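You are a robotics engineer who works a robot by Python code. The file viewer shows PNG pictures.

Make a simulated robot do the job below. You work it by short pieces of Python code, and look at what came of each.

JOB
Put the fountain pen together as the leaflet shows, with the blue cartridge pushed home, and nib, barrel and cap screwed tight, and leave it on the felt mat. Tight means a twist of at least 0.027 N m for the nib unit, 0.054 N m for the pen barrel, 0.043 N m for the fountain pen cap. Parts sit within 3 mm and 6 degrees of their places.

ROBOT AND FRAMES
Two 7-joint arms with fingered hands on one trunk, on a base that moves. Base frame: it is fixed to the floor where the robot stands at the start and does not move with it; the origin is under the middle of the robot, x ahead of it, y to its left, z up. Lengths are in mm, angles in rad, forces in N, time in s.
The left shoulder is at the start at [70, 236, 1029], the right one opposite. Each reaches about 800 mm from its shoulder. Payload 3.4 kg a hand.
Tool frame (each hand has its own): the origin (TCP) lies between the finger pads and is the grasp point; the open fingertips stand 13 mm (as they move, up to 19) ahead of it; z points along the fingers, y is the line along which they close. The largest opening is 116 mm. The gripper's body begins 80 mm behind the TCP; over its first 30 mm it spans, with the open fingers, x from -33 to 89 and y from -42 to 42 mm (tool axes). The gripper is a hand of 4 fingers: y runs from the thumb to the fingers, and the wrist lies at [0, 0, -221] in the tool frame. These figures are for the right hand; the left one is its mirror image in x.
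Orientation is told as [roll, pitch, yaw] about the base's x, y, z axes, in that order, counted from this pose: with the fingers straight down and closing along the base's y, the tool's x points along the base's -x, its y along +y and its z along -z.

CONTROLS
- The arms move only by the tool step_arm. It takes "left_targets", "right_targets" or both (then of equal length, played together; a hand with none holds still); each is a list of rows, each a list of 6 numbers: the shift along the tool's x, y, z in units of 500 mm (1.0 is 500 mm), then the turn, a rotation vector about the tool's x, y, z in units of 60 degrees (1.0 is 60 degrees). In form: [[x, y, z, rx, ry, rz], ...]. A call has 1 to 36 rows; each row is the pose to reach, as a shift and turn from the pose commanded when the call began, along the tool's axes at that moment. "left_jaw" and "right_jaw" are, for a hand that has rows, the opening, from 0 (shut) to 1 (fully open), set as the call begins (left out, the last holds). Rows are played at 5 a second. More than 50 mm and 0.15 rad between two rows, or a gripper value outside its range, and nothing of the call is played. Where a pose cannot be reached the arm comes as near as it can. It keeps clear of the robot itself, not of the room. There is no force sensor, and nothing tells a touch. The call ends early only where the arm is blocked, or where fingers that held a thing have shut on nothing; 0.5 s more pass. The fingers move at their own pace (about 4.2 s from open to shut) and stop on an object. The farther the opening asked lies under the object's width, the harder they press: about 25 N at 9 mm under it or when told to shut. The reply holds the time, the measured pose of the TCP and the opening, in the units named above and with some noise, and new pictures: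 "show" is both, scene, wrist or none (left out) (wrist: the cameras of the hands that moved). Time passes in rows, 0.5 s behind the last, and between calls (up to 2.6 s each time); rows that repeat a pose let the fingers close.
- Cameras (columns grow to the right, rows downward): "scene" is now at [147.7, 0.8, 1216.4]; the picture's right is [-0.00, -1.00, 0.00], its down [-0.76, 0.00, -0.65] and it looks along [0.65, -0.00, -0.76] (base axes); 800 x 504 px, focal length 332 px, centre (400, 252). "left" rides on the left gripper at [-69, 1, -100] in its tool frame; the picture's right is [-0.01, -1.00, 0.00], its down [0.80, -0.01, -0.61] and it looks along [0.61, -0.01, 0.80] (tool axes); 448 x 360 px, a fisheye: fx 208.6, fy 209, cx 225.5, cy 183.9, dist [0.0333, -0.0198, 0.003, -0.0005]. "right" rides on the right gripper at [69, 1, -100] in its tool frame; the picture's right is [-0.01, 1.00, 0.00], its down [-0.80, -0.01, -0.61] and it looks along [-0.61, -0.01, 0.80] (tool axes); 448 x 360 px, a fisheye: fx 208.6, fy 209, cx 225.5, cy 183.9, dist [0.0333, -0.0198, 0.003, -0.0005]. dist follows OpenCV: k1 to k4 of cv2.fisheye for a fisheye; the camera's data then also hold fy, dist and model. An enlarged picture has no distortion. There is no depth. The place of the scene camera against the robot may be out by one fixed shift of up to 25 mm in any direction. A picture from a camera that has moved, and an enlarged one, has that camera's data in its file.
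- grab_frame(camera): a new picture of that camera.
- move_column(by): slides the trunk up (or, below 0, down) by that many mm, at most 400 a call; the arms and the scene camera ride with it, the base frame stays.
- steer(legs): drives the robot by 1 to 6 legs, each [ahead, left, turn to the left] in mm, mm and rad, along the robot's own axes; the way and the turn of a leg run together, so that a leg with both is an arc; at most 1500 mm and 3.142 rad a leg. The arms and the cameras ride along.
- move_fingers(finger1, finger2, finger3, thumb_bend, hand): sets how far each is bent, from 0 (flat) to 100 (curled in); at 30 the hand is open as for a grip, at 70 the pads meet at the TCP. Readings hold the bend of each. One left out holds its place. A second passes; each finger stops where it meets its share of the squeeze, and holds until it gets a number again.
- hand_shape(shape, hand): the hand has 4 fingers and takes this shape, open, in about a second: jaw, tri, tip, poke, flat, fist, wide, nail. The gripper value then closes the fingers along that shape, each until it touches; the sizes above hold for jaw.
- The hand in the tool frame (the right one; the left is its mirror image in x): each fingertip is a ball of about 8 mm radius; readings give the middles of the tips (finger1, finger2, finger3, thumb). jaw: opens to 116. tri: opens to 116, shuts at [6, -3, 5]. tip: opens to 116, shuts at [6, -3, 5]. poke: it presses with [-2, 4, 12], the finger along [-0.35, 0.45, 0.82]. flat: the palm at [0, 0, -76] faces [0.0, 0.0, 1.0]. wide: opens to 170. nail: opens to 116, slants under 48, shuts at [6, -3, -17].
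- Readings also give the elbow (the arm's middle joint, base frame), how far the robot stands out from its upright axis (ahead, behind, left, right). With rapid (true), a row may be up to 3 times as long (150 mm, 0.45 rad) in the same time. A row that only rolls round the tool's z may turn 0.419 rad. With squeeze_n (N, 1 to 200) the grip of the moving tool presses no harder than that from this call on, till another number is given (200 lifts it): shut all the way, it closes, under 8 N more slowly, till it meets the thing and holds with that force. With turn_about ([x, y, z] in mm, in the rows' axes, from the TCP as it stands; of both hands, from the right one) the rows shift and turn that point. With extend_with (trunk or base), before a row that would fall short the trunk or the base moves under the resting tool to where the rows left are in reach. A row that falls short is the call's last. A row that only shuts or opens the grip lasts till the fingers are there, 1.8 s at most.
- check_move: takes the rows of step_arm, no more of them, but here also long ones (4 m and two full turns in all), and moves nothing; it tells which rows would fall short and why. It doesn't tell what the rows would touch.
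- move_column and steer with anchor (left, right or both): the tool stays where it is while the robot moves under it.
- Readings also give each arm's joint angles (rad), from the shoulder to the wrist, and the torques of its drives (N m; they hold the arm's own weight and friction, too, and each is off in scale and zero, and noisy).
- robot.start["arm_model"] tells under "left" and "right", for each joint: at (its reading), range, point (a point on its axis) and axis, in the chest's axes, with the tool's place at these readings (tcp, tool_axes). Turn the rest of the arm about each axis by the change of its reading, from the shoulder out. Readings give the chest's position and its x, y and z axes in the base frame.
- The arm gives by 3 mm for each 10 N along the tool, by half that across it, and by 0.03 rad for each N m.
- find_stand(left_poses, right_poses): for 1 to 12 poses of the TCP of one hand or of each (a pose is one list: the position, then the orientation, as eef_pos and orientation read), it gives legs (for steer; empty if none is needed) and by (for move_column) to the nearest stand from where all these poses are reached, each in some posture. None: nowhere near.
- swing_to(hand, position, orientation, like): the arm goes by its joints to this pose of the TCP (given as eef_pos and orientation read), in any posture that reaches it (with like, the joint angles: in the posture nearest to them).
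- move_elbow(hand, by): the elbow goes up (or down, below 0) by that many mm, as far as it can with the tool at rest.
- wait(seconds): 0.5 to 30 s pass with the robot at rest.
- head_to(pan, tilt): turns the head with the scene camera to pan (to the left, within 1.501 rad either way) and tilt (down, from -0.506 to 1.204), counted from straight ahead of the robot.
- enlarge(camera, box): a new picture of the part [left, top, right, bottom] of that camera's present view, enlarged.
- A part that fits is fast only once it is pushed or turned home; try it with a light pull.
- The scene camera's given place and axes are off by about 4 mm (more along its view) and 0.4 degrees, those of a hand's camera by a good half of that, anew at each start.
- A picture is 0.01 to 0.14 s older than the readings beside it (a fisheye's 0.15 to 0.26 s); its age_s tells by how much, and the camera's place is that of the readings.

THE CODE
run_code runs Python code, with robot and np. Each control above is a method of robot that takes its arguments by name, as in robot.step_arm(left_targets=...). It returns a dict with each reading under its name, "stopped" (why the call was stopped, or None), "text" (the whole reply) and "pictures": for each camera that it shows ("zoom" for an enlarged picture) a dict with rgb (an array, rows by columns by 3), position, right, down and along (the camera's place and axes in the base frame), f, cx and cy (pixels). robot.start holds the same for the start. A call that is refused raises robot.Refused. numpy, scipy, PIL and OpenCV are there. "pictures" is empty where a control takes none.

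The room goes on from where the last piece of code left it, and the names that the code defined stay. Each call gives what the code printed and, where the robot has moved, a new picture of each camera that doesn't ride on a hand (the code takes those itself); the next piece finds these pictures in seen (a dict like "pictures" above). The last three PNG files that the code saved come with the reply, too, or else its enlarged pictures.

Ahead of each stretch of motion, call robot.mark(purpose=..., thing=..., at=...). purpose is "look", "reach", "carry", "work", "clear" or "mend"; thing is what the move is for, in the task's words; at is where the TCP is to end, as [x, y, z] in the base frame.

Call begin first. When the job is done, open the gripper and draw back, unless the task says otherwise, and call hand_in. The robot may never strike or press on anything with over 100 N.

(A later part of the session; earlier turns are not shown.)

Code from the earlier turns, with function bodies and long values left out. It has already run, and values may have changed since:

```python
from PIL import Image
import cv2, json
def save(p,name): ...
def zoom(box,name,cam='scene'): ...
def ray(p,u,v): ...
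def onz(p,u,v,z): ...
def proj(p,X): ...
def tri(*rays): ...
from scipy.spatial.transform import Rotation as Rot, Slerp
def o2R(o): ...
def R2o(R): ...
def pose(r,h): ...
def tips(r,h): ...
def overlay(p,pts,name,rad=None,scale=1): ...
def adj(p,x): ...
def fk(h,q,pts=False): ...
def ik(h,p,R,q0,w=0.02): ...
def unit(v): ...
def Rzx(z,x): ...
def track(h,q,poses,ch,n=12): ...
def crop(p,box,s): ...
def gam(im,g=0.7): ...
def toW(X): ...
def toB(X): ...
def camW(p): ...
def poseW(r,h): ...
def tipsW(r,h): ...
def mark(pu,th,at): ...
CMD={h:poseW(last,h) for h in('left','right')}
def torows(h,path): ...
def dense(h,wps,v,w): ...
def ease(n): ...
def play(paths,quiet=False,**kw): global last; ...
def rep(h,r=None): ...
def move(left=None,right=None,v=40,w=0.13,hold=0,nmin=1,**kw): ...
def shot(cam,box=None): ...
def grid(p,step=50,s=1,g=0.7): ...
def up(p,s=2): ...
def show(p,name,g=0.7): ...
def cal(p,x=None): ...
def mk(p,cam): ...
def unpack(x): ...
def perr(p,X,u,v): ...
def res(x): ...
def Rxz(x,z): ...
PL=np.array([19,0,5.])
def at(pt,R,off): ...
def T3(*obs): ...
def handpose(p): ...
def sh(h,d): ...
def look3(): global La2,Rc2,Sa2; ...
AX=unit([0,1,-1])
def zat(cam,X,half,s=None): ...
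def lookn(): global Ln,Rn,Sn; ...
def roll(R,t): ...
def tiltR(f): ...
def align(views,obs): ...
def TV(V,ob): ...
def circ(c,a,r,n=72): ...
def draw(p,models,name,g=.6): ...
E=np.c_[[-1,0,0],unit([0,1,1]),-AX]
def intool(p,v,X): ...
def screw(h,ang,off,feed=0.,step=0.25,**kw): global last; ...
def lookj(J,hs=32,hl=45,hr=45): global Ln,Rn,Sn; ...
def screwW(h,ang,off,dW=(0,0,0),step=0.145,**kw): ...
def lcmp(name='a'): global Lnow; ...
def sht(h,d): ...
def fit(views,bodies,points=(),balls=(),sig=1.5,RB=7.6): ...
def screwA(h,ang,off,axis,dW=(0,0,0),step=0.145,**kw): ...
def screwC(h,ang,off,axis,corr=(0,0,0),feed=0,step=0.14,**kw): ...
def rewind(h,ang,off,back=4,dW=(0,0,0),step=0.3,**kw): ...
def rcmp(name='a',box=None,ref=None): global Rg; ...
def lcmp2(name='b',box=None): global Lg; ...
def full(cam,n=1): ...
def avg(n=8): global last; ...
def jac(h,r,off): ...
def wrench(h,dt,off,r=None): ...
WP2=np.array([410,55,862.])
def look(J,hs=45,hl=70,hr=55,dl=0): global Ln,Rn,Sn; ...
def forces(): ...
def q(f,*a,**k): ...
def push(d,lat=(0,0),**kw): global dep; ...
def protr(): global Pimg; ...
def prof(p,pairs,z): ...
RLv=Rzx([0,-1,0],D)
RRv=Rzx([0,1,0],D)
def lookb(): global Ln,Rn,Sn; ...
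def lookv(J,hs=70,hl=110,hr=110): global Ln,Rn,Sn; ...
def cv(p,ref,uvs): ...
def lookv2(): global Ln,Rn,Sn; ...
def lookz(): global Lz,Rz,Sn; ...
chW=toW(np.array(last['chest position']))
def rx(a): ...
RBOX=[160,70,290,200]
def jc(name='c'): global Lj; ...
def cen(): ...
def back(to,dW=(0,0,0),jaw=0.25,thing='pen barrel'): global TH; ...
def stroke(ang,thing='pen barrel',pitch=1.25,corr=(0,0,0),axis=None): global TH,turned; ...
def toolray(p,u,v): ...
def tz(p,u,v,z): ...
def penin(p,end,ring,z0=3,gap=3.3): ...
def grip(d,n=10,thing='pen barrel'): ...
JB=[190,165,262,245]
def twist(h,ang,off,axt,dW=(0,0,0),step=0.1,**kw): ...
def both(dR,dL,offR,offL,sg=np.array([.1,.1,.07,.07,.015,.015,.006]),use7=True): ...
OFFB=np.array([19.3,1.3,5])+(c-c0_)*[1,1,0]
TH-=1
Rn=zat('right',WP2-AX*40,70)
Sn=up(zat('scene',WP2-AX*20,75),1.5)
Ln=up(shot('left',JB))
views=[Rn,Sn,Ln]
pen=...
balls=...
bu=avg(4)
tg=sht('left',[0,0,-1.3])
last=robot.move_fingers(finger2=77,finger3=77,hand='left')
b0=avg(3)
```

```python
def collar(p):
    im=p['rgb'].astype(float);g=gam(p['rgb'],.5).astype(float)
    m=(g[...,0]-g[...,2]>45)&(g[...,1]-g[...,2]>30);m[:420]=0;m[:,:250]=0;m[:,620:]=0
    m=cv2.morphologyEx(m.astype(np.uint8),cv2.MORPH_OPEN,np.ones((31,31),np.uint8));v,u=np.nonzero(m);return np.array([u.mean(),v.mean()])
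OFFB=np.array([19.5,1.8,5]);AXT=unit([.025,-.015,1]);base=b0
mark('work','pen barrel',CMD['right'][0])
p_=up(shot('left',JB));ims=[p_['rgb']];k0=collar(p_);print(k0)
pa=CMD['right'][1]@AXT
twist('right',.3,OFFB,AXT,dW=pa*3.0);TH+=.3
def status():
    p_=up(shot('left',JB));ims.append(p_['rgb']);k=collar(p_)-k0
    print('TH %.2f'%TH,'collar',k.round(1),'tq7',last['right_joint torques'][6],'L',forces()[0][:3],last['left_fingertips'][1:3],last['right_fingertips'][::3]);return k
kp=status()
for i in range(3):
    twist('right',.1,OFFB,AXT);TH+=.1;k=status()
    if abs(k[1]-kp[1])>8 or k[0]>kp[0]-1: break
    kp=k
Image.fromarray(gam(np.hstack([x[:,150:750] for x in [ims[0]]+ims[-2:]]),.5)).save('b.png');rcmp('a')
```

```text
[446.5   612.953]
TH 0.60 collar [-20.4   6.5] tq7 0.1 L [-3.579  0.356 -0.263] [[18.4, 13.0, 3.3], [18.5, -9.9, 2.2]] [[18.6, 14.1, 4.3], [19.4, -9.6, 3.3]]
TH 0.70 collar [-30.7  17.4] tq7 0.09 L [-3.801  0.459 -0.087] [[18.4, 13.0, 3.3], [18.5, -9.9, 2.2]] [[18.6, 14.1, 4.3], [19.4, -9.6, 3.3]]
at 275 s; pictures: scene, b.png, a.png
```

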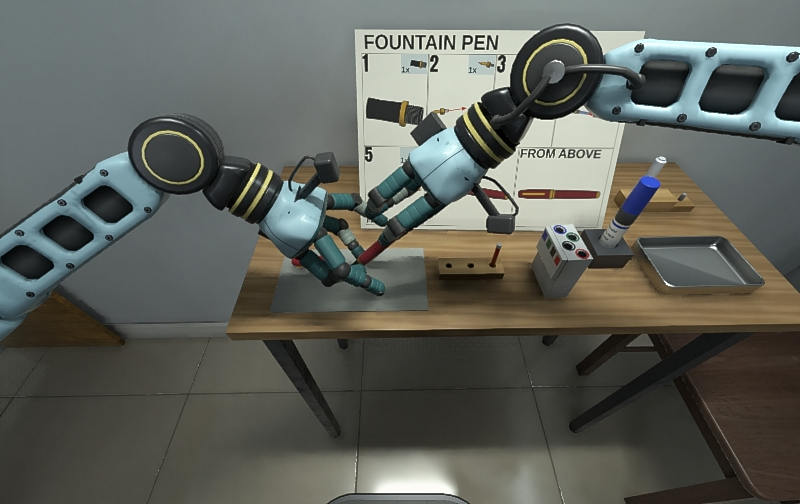

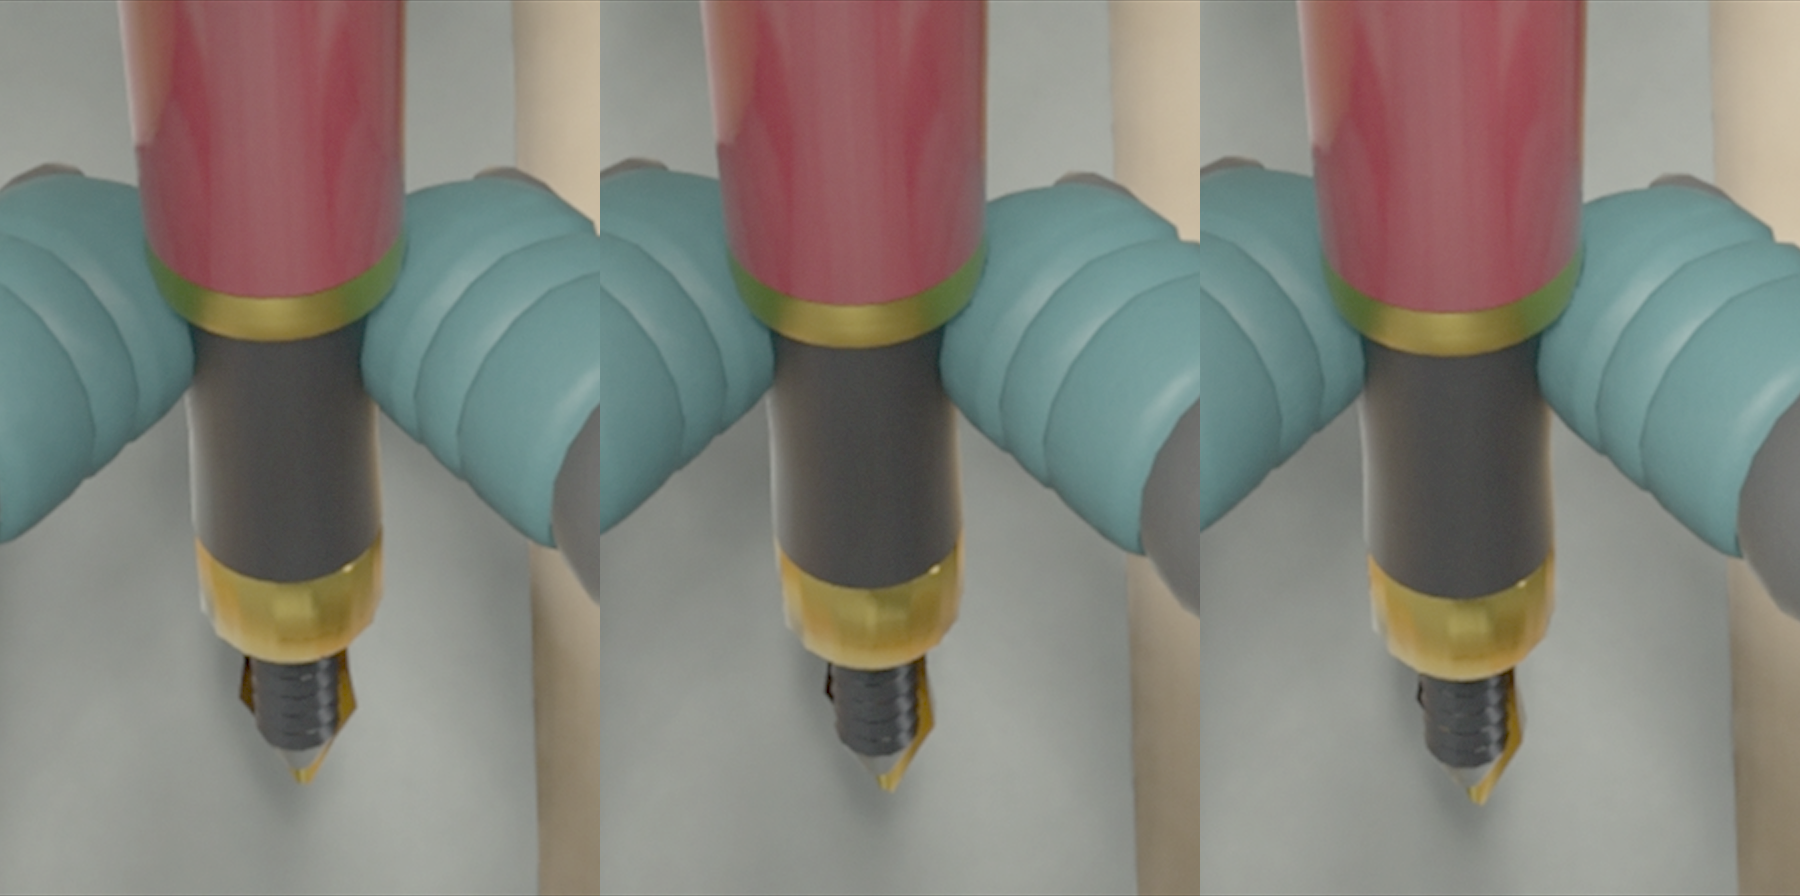

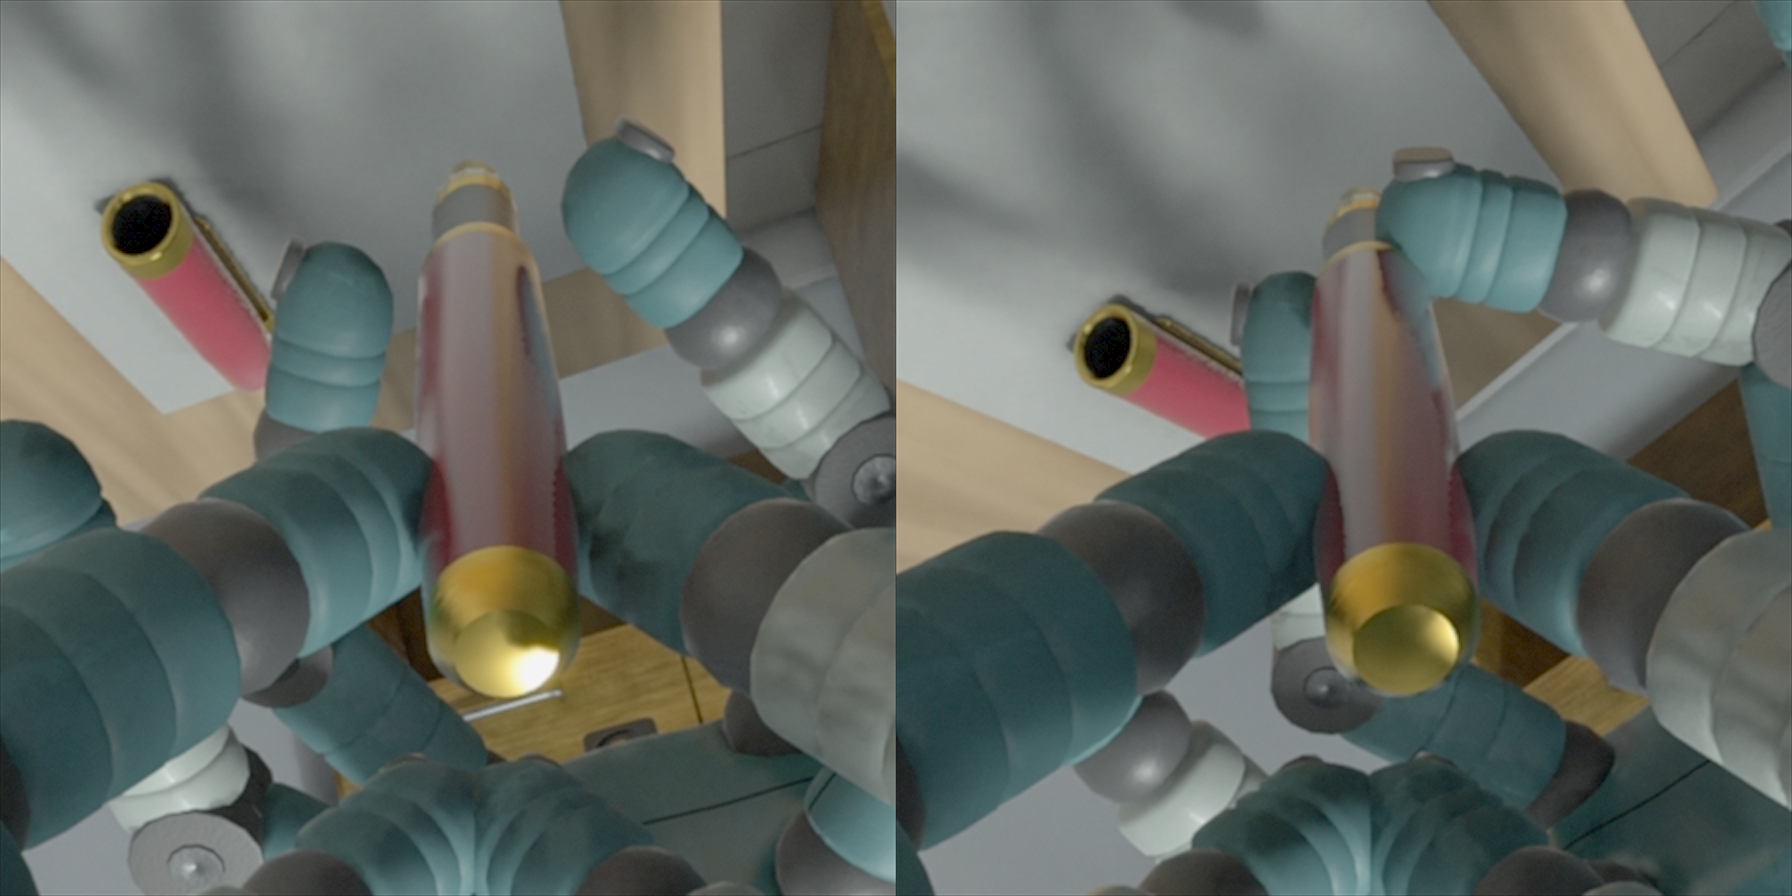

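```python
b1=avg(7);status()
both(b1['right']-bu['right'],b1['left']-bu['left'],OFFB,PL)
print(wrench('left',b1['left']-bu['left'],PL))
Image.fromarray(gam(np.hstack([x[:,150:750] for x in [ims[0]]+ims[-2:]]),.5)).save('b.png')
```

```text
right [ 9.231 -0.983  5.954 -0.194  0.246 -0.41   0.059] sd [0.116 0.105 0.106 0.094 0.019 0.013 0.017] [0.09 0.04 0.05 0.07 0.07 0.04 0.05]
left [10.73   0.89   6.501  1.944  0.659  1.429  0.02 ] sd [0.065 0.146 0.069 0.085 0.019 0.027 0.018] [ 0.04  0.02  0.02  0.03  0.04 -0.01  0.  ]
TH 0.70 collar [-31.5  24.6] tq7 0.05 L [-3.653  0.479 -0.077] [[18.4, 13.0, 3.3], [18.5, -9.9, 2.2]] [[18.6, 14.1, 4.3], [19.4, -9.6, 3.3]]
w [ 0.018  0.112  3.701  0.061 -0.003  0.035] sd [0.052 0.127 0.134 0.036 0.006 0.006] res [-0.6 -0.9 -0.7 -0.3  0.4 -0.4  0.1 -0.4 -1.5  1.8 -2.2  0.6 -1.1 -0.1]
(array([-3.922,  0.31 , -0.11 , -0.023, -0.   , -0.003]), array([0.246, 0.429, 0.738, 0.09 , 0.03 , 0.011]))
at 278 s; pictures: scene, b.png
```

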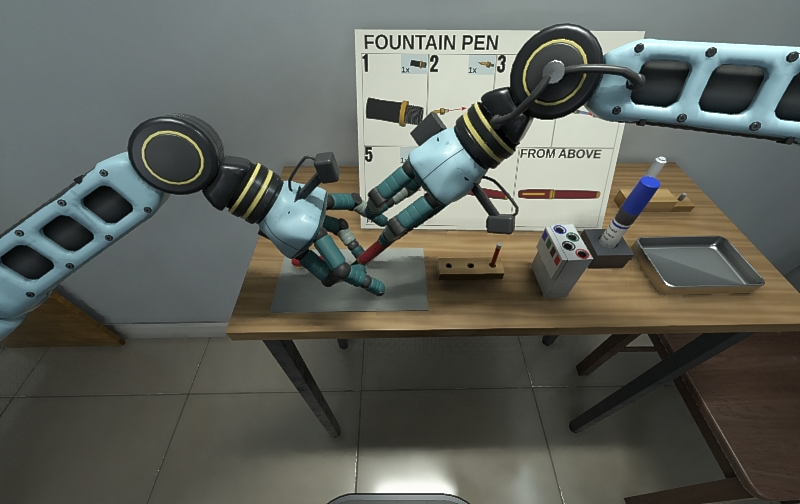

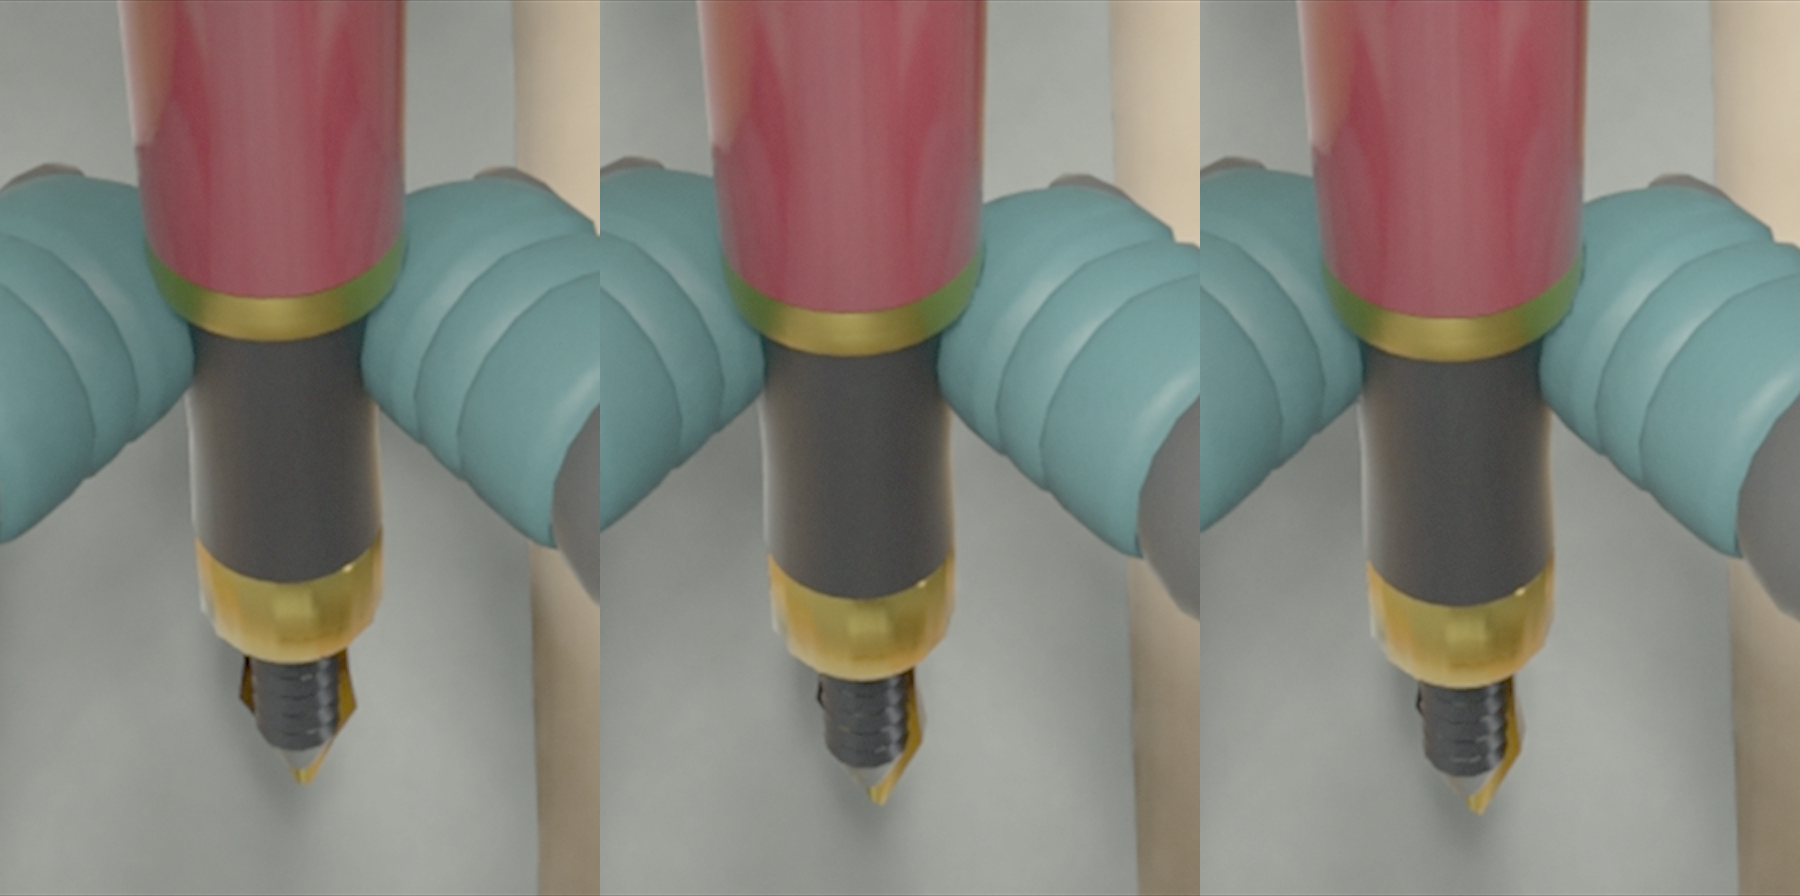

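```python
def penpt(s,pose=None):
    p,R=pose or CMD['right'];return p+R@(OFFB+AXT*(81-s))
def Ralign(R,axt,aW):
    a=R@unit(axt);w=np.cross(a,unit(aW));return Rot.from_rotvec(unit(w)*np.arctan2(np.linalg.norm(w),a@unit(aW))).as_matrix()@R
pl0=CMD['left'][0]+CMD['left'][1]@[19,0,3.5];offW=pl0-penpt(19.5);print(offW)
Rf=Ralign(roll(RRv,-.15),AXT,[0,1,0]);Q0=penpt(19.5);Q1=np.array([405,75,935.])
slr=Slerp([0,1],Rot.from_matrix([CMD['right'][1],Rf]));sll=Slerp([0,1],Rot.from_matrix([CMD['left'][1],RLv]))
Lp=[];Rp=[]
for f in ease(9):
    s_=19.5+(-1-19.5)*f;Q=Q0+(Q1-Q0)*f
    Rp.append(at(Q,slr(f).as_matrix(),OFFB+AXT*(81-s_)));Lp.append(at(Q+offW,sll(f).as_matrix(),np.array([19,0,3.5])))
print(Rp[-1],Lp[-1])
track('right',last['right_joint angles'],[('a',*Rp[-1])],chW);track('left',last['left_joint angles'],[('a',*Lp[-1])],chW)
mark('mend','pen barrel',Lp[-1][0])
last=robot.move_fingers(finger2=60,finger3=60,hand='left')
play({'left':Lp,'right':Rp})
Rn=zat('right',penpt(40),70);Sn=up(zat('scene',penpt(25),85),1.5);Ln=zat('left',penpt(10),70)
show(Rn,'a',.6);show(Sn,'b',.6);show(Ln,'c',.6)
```

```text
[-1.772 -1.351 -1.772]
(array([403.963, -12.458, 954.433]), array([[ 0.149, -0.989, -0.019],
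       [ 0.025, -0.015,  1.   ],
       [-0.988, -0.15 ,  0.022]])) (array([403.228,  77.149, 952.228]), array([[-0.,  1.,  0.],
       [-0.,  0., -1.],
       [-1., -0.,  0.]]))
right a [ 0.94  1.05 -1.12  2.04 -0.33  0.67 -0.11] err 0.0 elbow [ 201. -458.  946.]
left a [ 0.34  0.9  -0.36  2.04  2.38 -0.99  0.38] err 0.0 elbow [149. 447. 872.]
["left joints allow a turn about the tool's z of: [3.665, -2.967]", "right joints allow a turn about the tool's z of: [4.014, -3.491]"]
left p [403.2  77.5 953.5] err [0.  0.3 1.3] [ 0.003  0.004 -0.001] gap 94.0 bend [38.0, 60.0, 60.0, 38.0] 
  tips [[-17.9, 55.5, 5.2], [18.8, 22.6, 4.8], [19.7, -23.6, 3.9], [-18.9, -54.4, 5.4]] 
  q [0.349, 0.916, -0.363, 2.047, 2.386, -0.984, 0.389] tq [8.22, 4.45, 4.87, 2.38, 0.66, 0.33, 0.08] chest z 1028.5
right p [403.4 -13.5 954.2] err [-0.5 -1.  -0.2] [-0.002  0.003 -0.005] gap 7.2 bend [66.0, 72.0, 72.0, 67.0] 
  tips [[18.6, 14.1, 4.3], [-18.7, 5.6, 4.0], [-20.0, -4.1, 2.8], [19.4, -9.6, 3.3]] 
  q [0.955, 1.065, -1.131, 2.056, -0.314, 0.663, -0.12] tq [7.77, 2.2, 6.32, 2.48, 0.56, 0.03, 0.03] chest z 1028.5
at 282 s; pictures: scene, a.png, b.png, c.png
```

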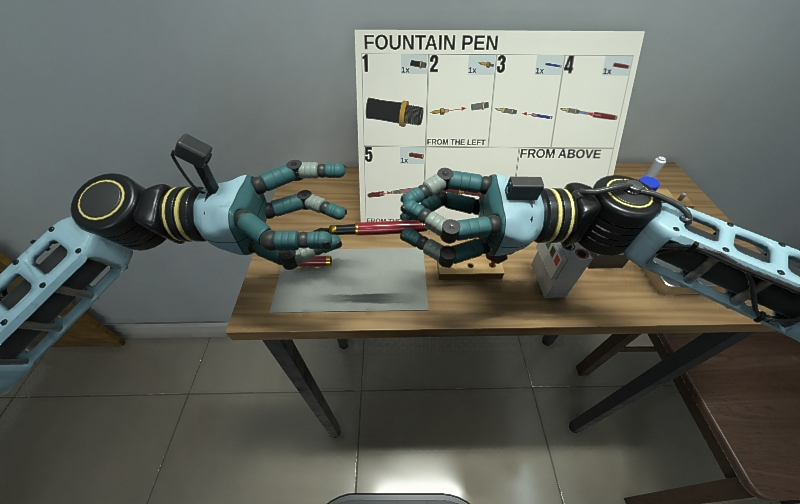

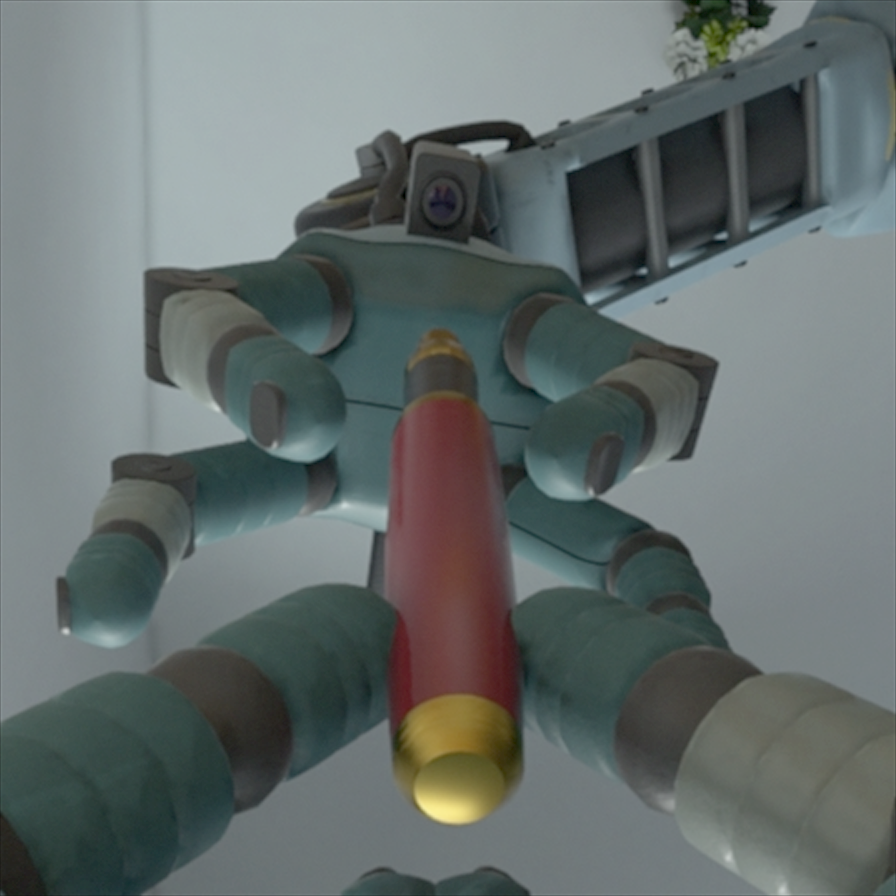

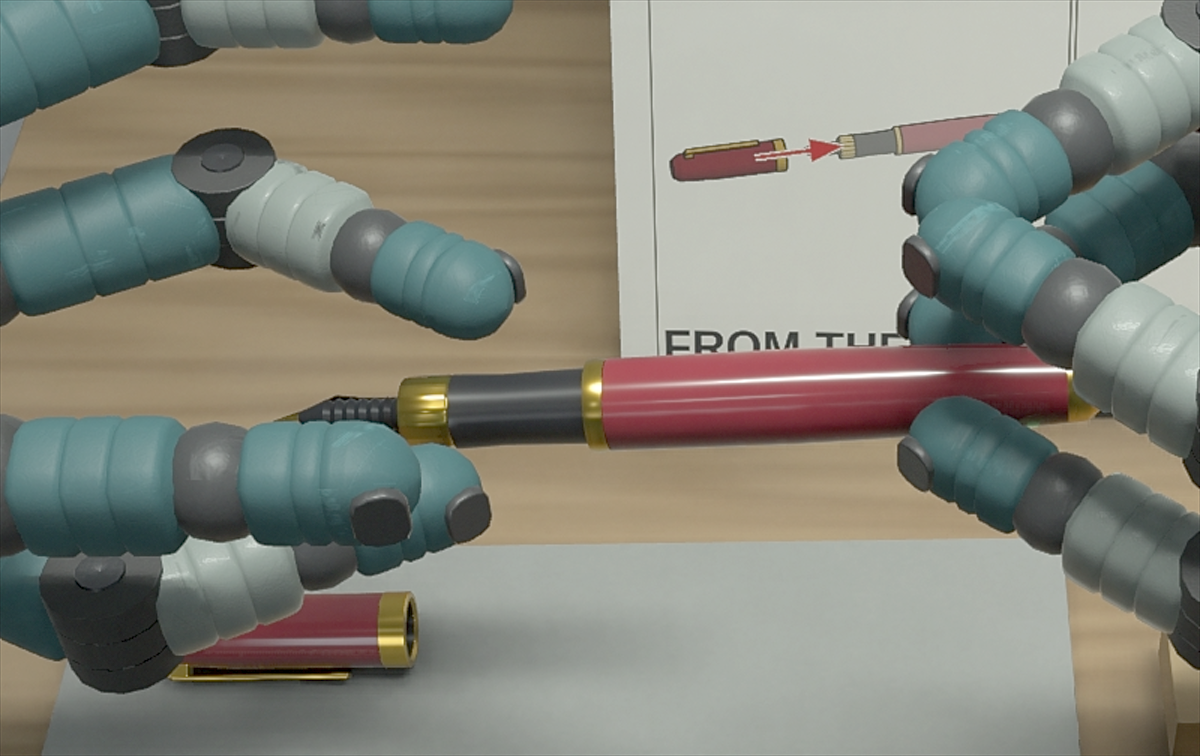

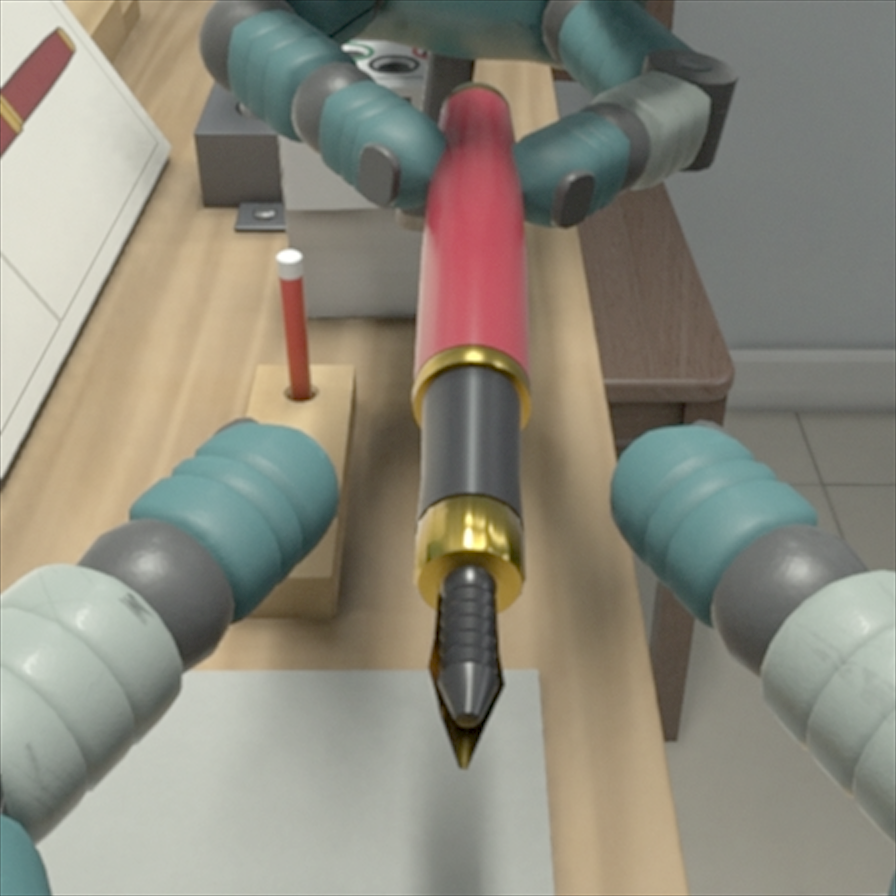

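```python
views=[Rn,Sn,Ln]
pen=(penpt(25),[0,-1,0],[(0,80,3.9,[(414,788),(504,788),(459,752),(459,825)]),(0,74.5,6.1,[(394,752),(412,713),(458,695),(503,713),(521,752)]),(0,-3,7.5,[(441,391),(410,403),(473,403)]),(0,-25,6.1,[(412,369),(441,354),(472,369)]),
 (1,'side',7.8,[(700,353),(850,348),(700,446),(850,441)]),(1,0,7.55,[(603,370),(602,400),(607,445)]),(1,-3,7.5,[(583,372),(582,400),(587,444)]),(1,-25,6.1,[(449,385),(447,410),(451,440)]),
 (2,0,7.55,[(470,346),(430,359),(510,359)]),(2,'side',7.8,[(418,300),(527,300)]),(2,-25,6.1,[(430,507),(470,495),(510,507)])])
balls=[(Q1+[23,0,0],[(0,[(346,415),(338,443),(305,462),(335,383)]),(2,[(340,490),(330,455),(300,430),(330,525),(272,423)]),(1,[(514,295),(503,325),(472,340),(440,330),(490,249)])]),
 (Q1+[-23,0,0],[(0,[(524,454),(535,484),(565,500),(535,423)]),(2,[(611,492),(621,457),(651,432),(621,527),(680,425)]),(1,[(440,444),(468,455),(482,480)])])]
for RB in (7.8,8.1):
    V,Bd,P,Bl=fit(views,[pen],balls=balls,RB=RB)
    (cb,ab),=Bd;print(cb,ab);print(Bl)
    mid=(Bl[0]+Bl[1])/2;b=(mid-cb)@ab;X=cb+ab*b;print('s',b+25,'axis-mid in left tool',(X-mid)@CMD['left'][1])
    print('left tool: mid',intool(Ln,V[2],mid),'axis pt',intool(Ln,V[2],X),'axis',ab@handpose(Ln)[1])
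    print('right tool b=56',intool(Rn,V[0],cb+ab*56),ab@handpose(Rn)[1])
```

```text
rms mm 0.25 max 0.99 at 26 cam shifts [-1.7  1.2  0.8  0.7 -1.2 -0.3  0.5 -0.  -0.4]
[403.368  48.352 931.182] [ 0.006 -0.998  0.062]
[[425.725  71.71  934.526]
 [380.307  71.621 934.596]]
s 1.941816116631795 axis-mid in left tool [4.819 0.219 0.3  ]
left tool: mid [17.668  0.138  4.186] axis pt [22.483  0.382  4.52 ] axis [-0.07   0.006  0.998]
right tool b=56 [19.677  1.534  4.023] [-0.081  0.001 -0.997]
rms mm 0.254 max 1.0 at 26 cam shifts [-1.6  1.2  0.7  0.6 -1.3 -0.2  0.6  0.1 -0.4]
[403.423  48.303 931.104] [ 0.006 -0.998  0.063]
[[426.12   71.95  934.433]
 [380.027  71.745 934.404]]
s 1.7078005951918946 axis-mid in left tool [4.773 0.214 0.298]
left tool: mid [17.808  0.142  4.073] axis pt [22.578  0.38   4.404] axis [-0.07   0.007  0.998]
right tool b=56 [19.673  1.54   4.038] [-0.081  0.001 -0.997]
at 282 s; pictures: none, as the robot has not moved
```

```python
Xc=Q1+[0,0,-3]
Rz=zat('right',Xc,42);Sz=up(zat('scene',Xc,40),1.5);Lz=zat('left',Xc,55)
V2=[]
for p,v in zip([Rz,Sz,Lz],V):
    c_=cal(p);V2.append(dict(c_,position=v['position']))
for v,nm in zip(V2,'abc'):
    im=np.ascontiguousarray(gam(v['rgb'],.55))
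    for s_,r_ in [(0,7.5),(-3,7.5),(-25,6.1),(-32.7,6.1)]:
        for uv in proj(v,circ(cb+ab*s_,ab,r_,48)): cv2.circle(im,tuple(int(x*16) for x in uv),14,(0,255,0),-1,cv2.LINE_AA,4)
    for X in Bl:
        for uv in proj(v,circ(X,unit(X-v['position']),8,48)): cv2.circle(im,tuple(int(x*16) for x in uv),14,(255,0,255),-1,cv2.LINE_AA,4)
    Image.fromarray(im).save(nm+'.png')
```

```text
at 282 s; pictures: a.png, b.png, c.png
```

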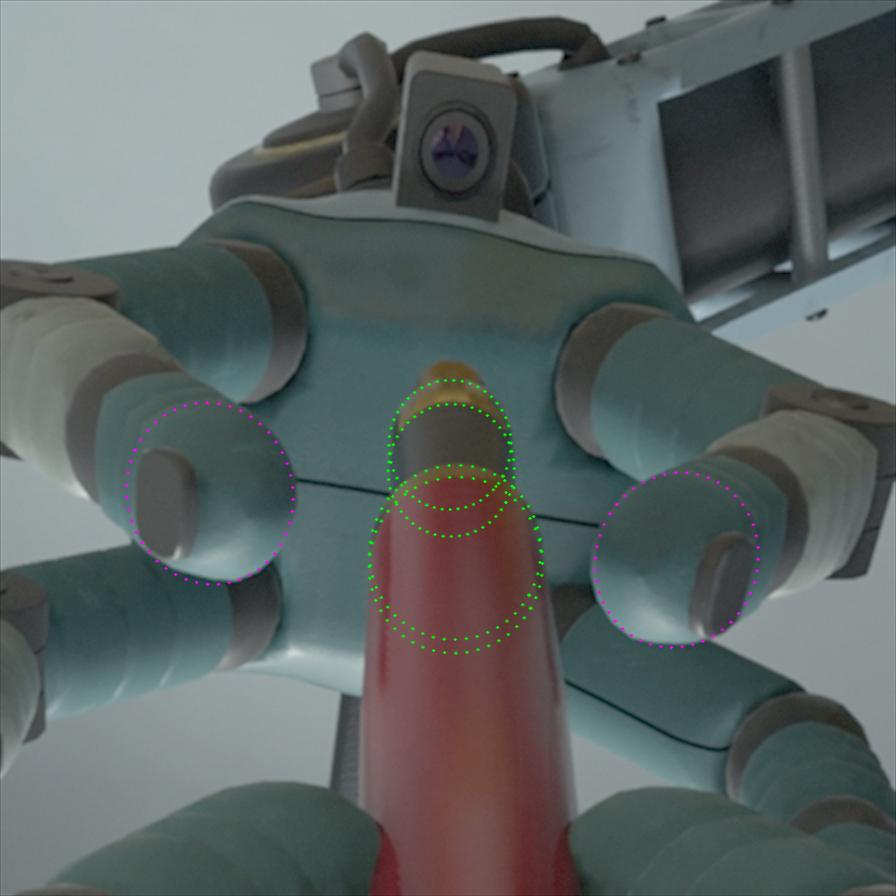

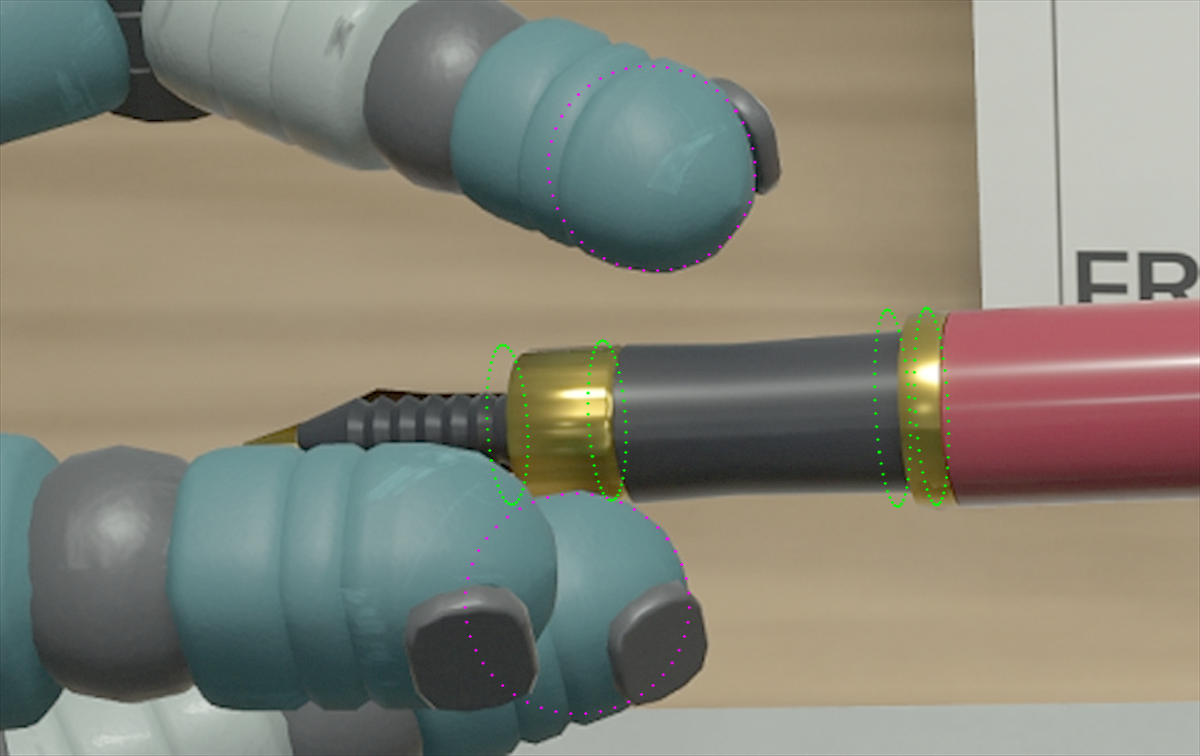

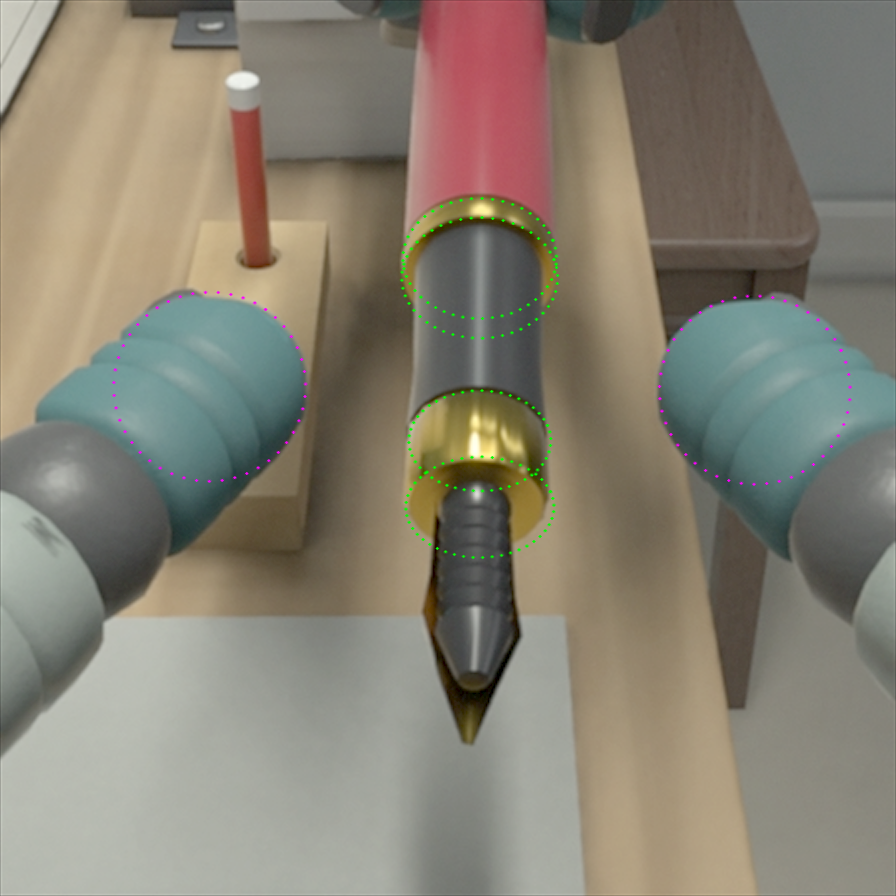

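```python
AXT=unit(-ab@CMD['right'][1]);print(AXT)
tg=at(cen(),rx(5.6/81)@CMD['right'][1],OFFB);mark('mend','pen barrel',tg[0])
q(move,right=[tg],w=.04)
Rz0,Sz0,Lz0=Rz,Sz,Lz
Rz=zat('right',Xc,42);Sz=up(zat('scene',Xc,40),1.5);Lz=zat('left',Xc,55)
show(Rz,'a',.55);show(Sz,'b',.55);show(Lz,'c',.55)
```

```text
[0.086 0.    0.996]
at 283 s; pictures: scene, a.png, b.png, c.png
```

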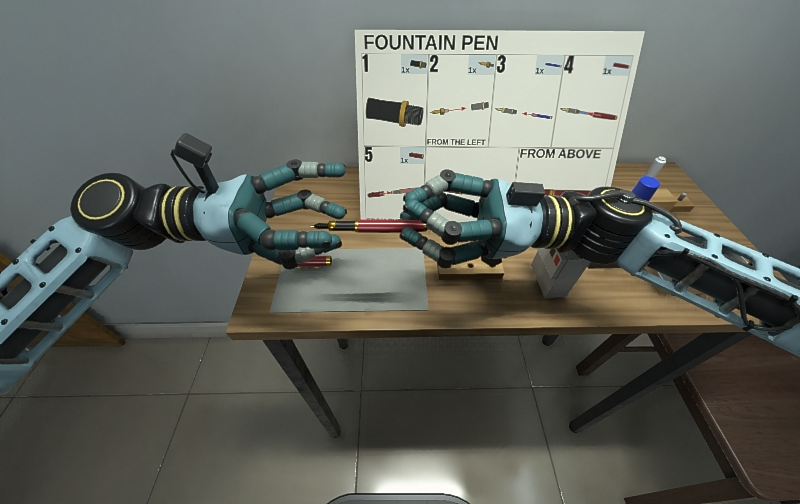

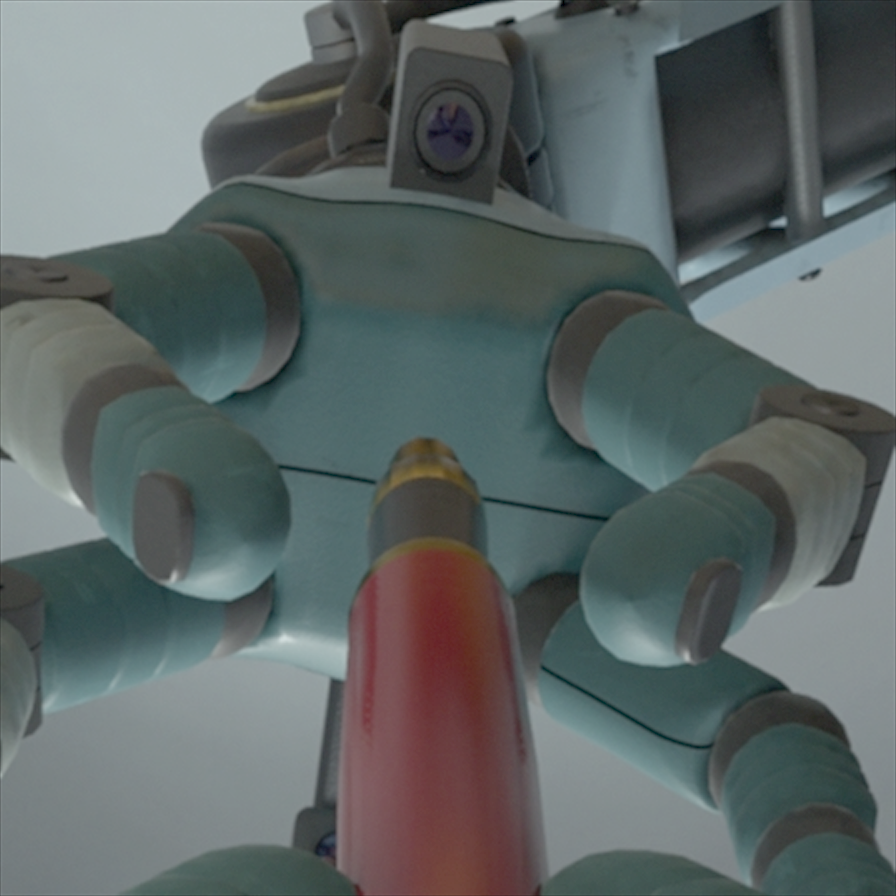

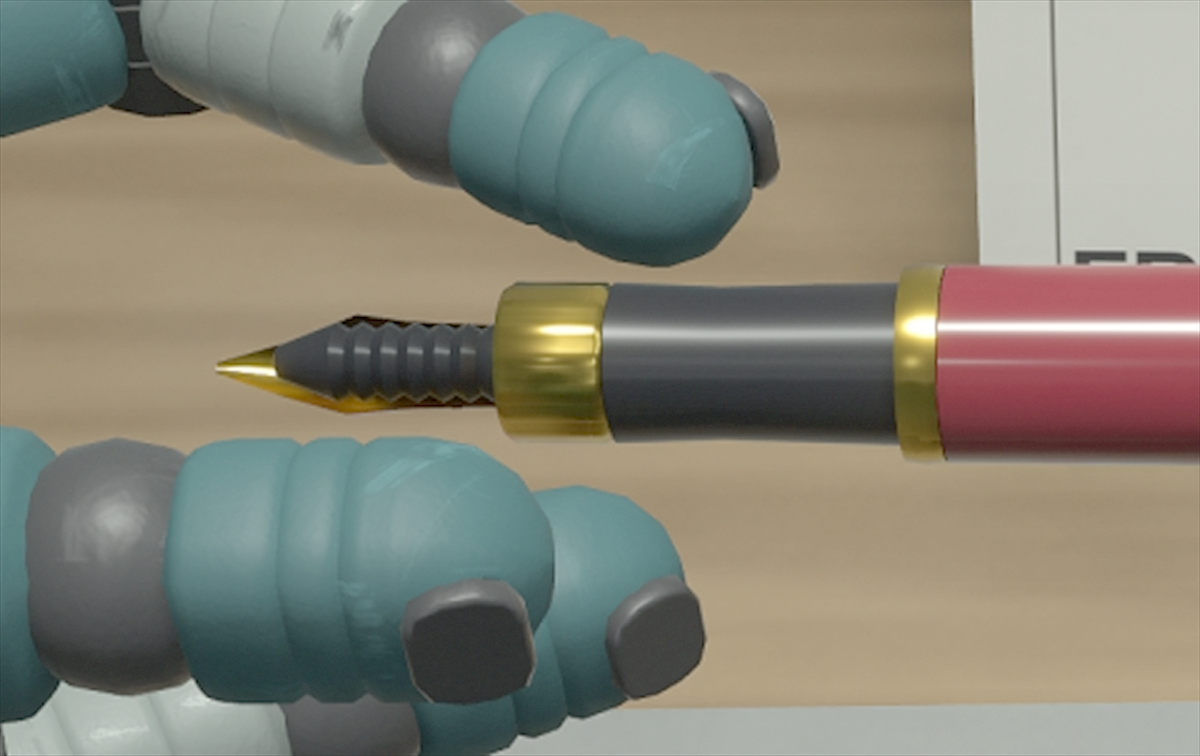

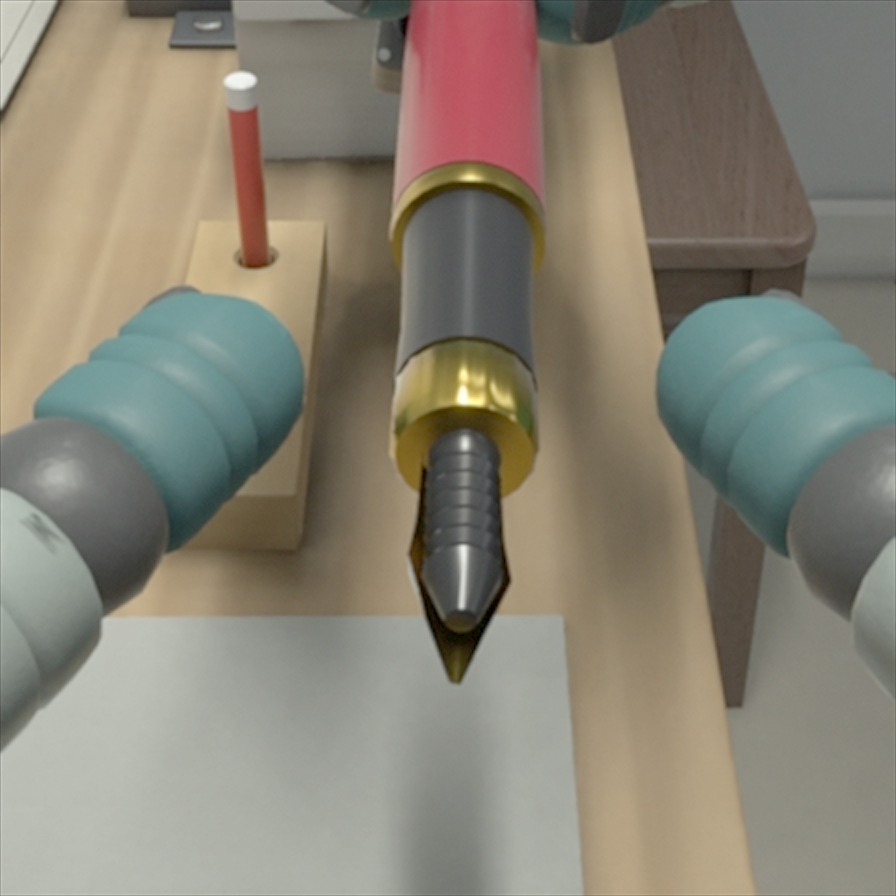

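```python
mark('work','pen barrel',CMD['right'][0])
bu=avg(6);base=bu
JB=[190,160,262,240]
Rg0=up(shot('right',RBOX));Lj0=up(shot('left',JB))
last=robot.move_fingers(finger2=77,finger3=77,hand='left');print(last['left_fingertips'],last['left_bend'])
last=robot.wait(seconds=0.5)
ims=[up(shot('left',JB))['rgb']]
def status():
    ims.append(up(shot('left',JB))['rgb'])
    print('TH %.2f'%TH,'tq7',last['right_joint torques'][6],last['left_joint torques'][6],'L',forces()[0],'R',forces()[1],last['left_fingertips'][1:3],last['right_fingertips'][::3])
TH=-.15
for i in range(2):
    twist('right',.1,OFFB,AXT);TH+=.1;status()
def strip(name='b'): Image.fromarray(gam(np.hstack([x[:,150:750] for x in [ims[0]]+ims[-2:]]),.5)).save(name+'.png')
strip();rcmp('a')
```

```text
right [8.277 2.07  6.373 2.465 0.527 0.077 0.033] sd [0.132 0.153 0.07  0.119 0.009 0.026 0.017] [0.05 0.05 0.04 0.04 0.01 0.01]
left [7.81  4.778 4.878 2.538 0.613 0.388 0.035] sd [0.088 0.053 0.06  0.038 0.012 0.022 0.015] [0.01 0.02 0.05 0.05 0.04 0.04]
[[-17.9, 55.5, 5.2], [18.7, 11.9, 1.9], [19.4, -11.5, 1.8], [-18.9, -54.4, 5.4]] [38.0, 68.0, 69.0, 38.0]
TH -0.05 tq7 0.05 0.01 L [-0.224 -0.234 -0.142  0.026 -0.     0.027] R [-0.157 -0.35   0.227 -0.003 -0.002  0.024] [[18.7, 11.9, 1.9], [19.4, -11.5, 1.8]] [[18.6, 14.1, 4.3], [19.4, -9.6, 3.3]]
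TH 0.05 tq7 0.09 0.0 L [-0.063 -0.192  0.756  0.032  0.001  0.036] R [ 0.476 -0.663  0.773  0.003  0.009  0.068] [[18.7, 11.9, 1.9], [19.4, -11.5, 1.8]] [[18.6, 14.1, 4.3], [19.4, -9.6, 3.3]]
at 289 s; pictures: scene, b.png, a.png
```

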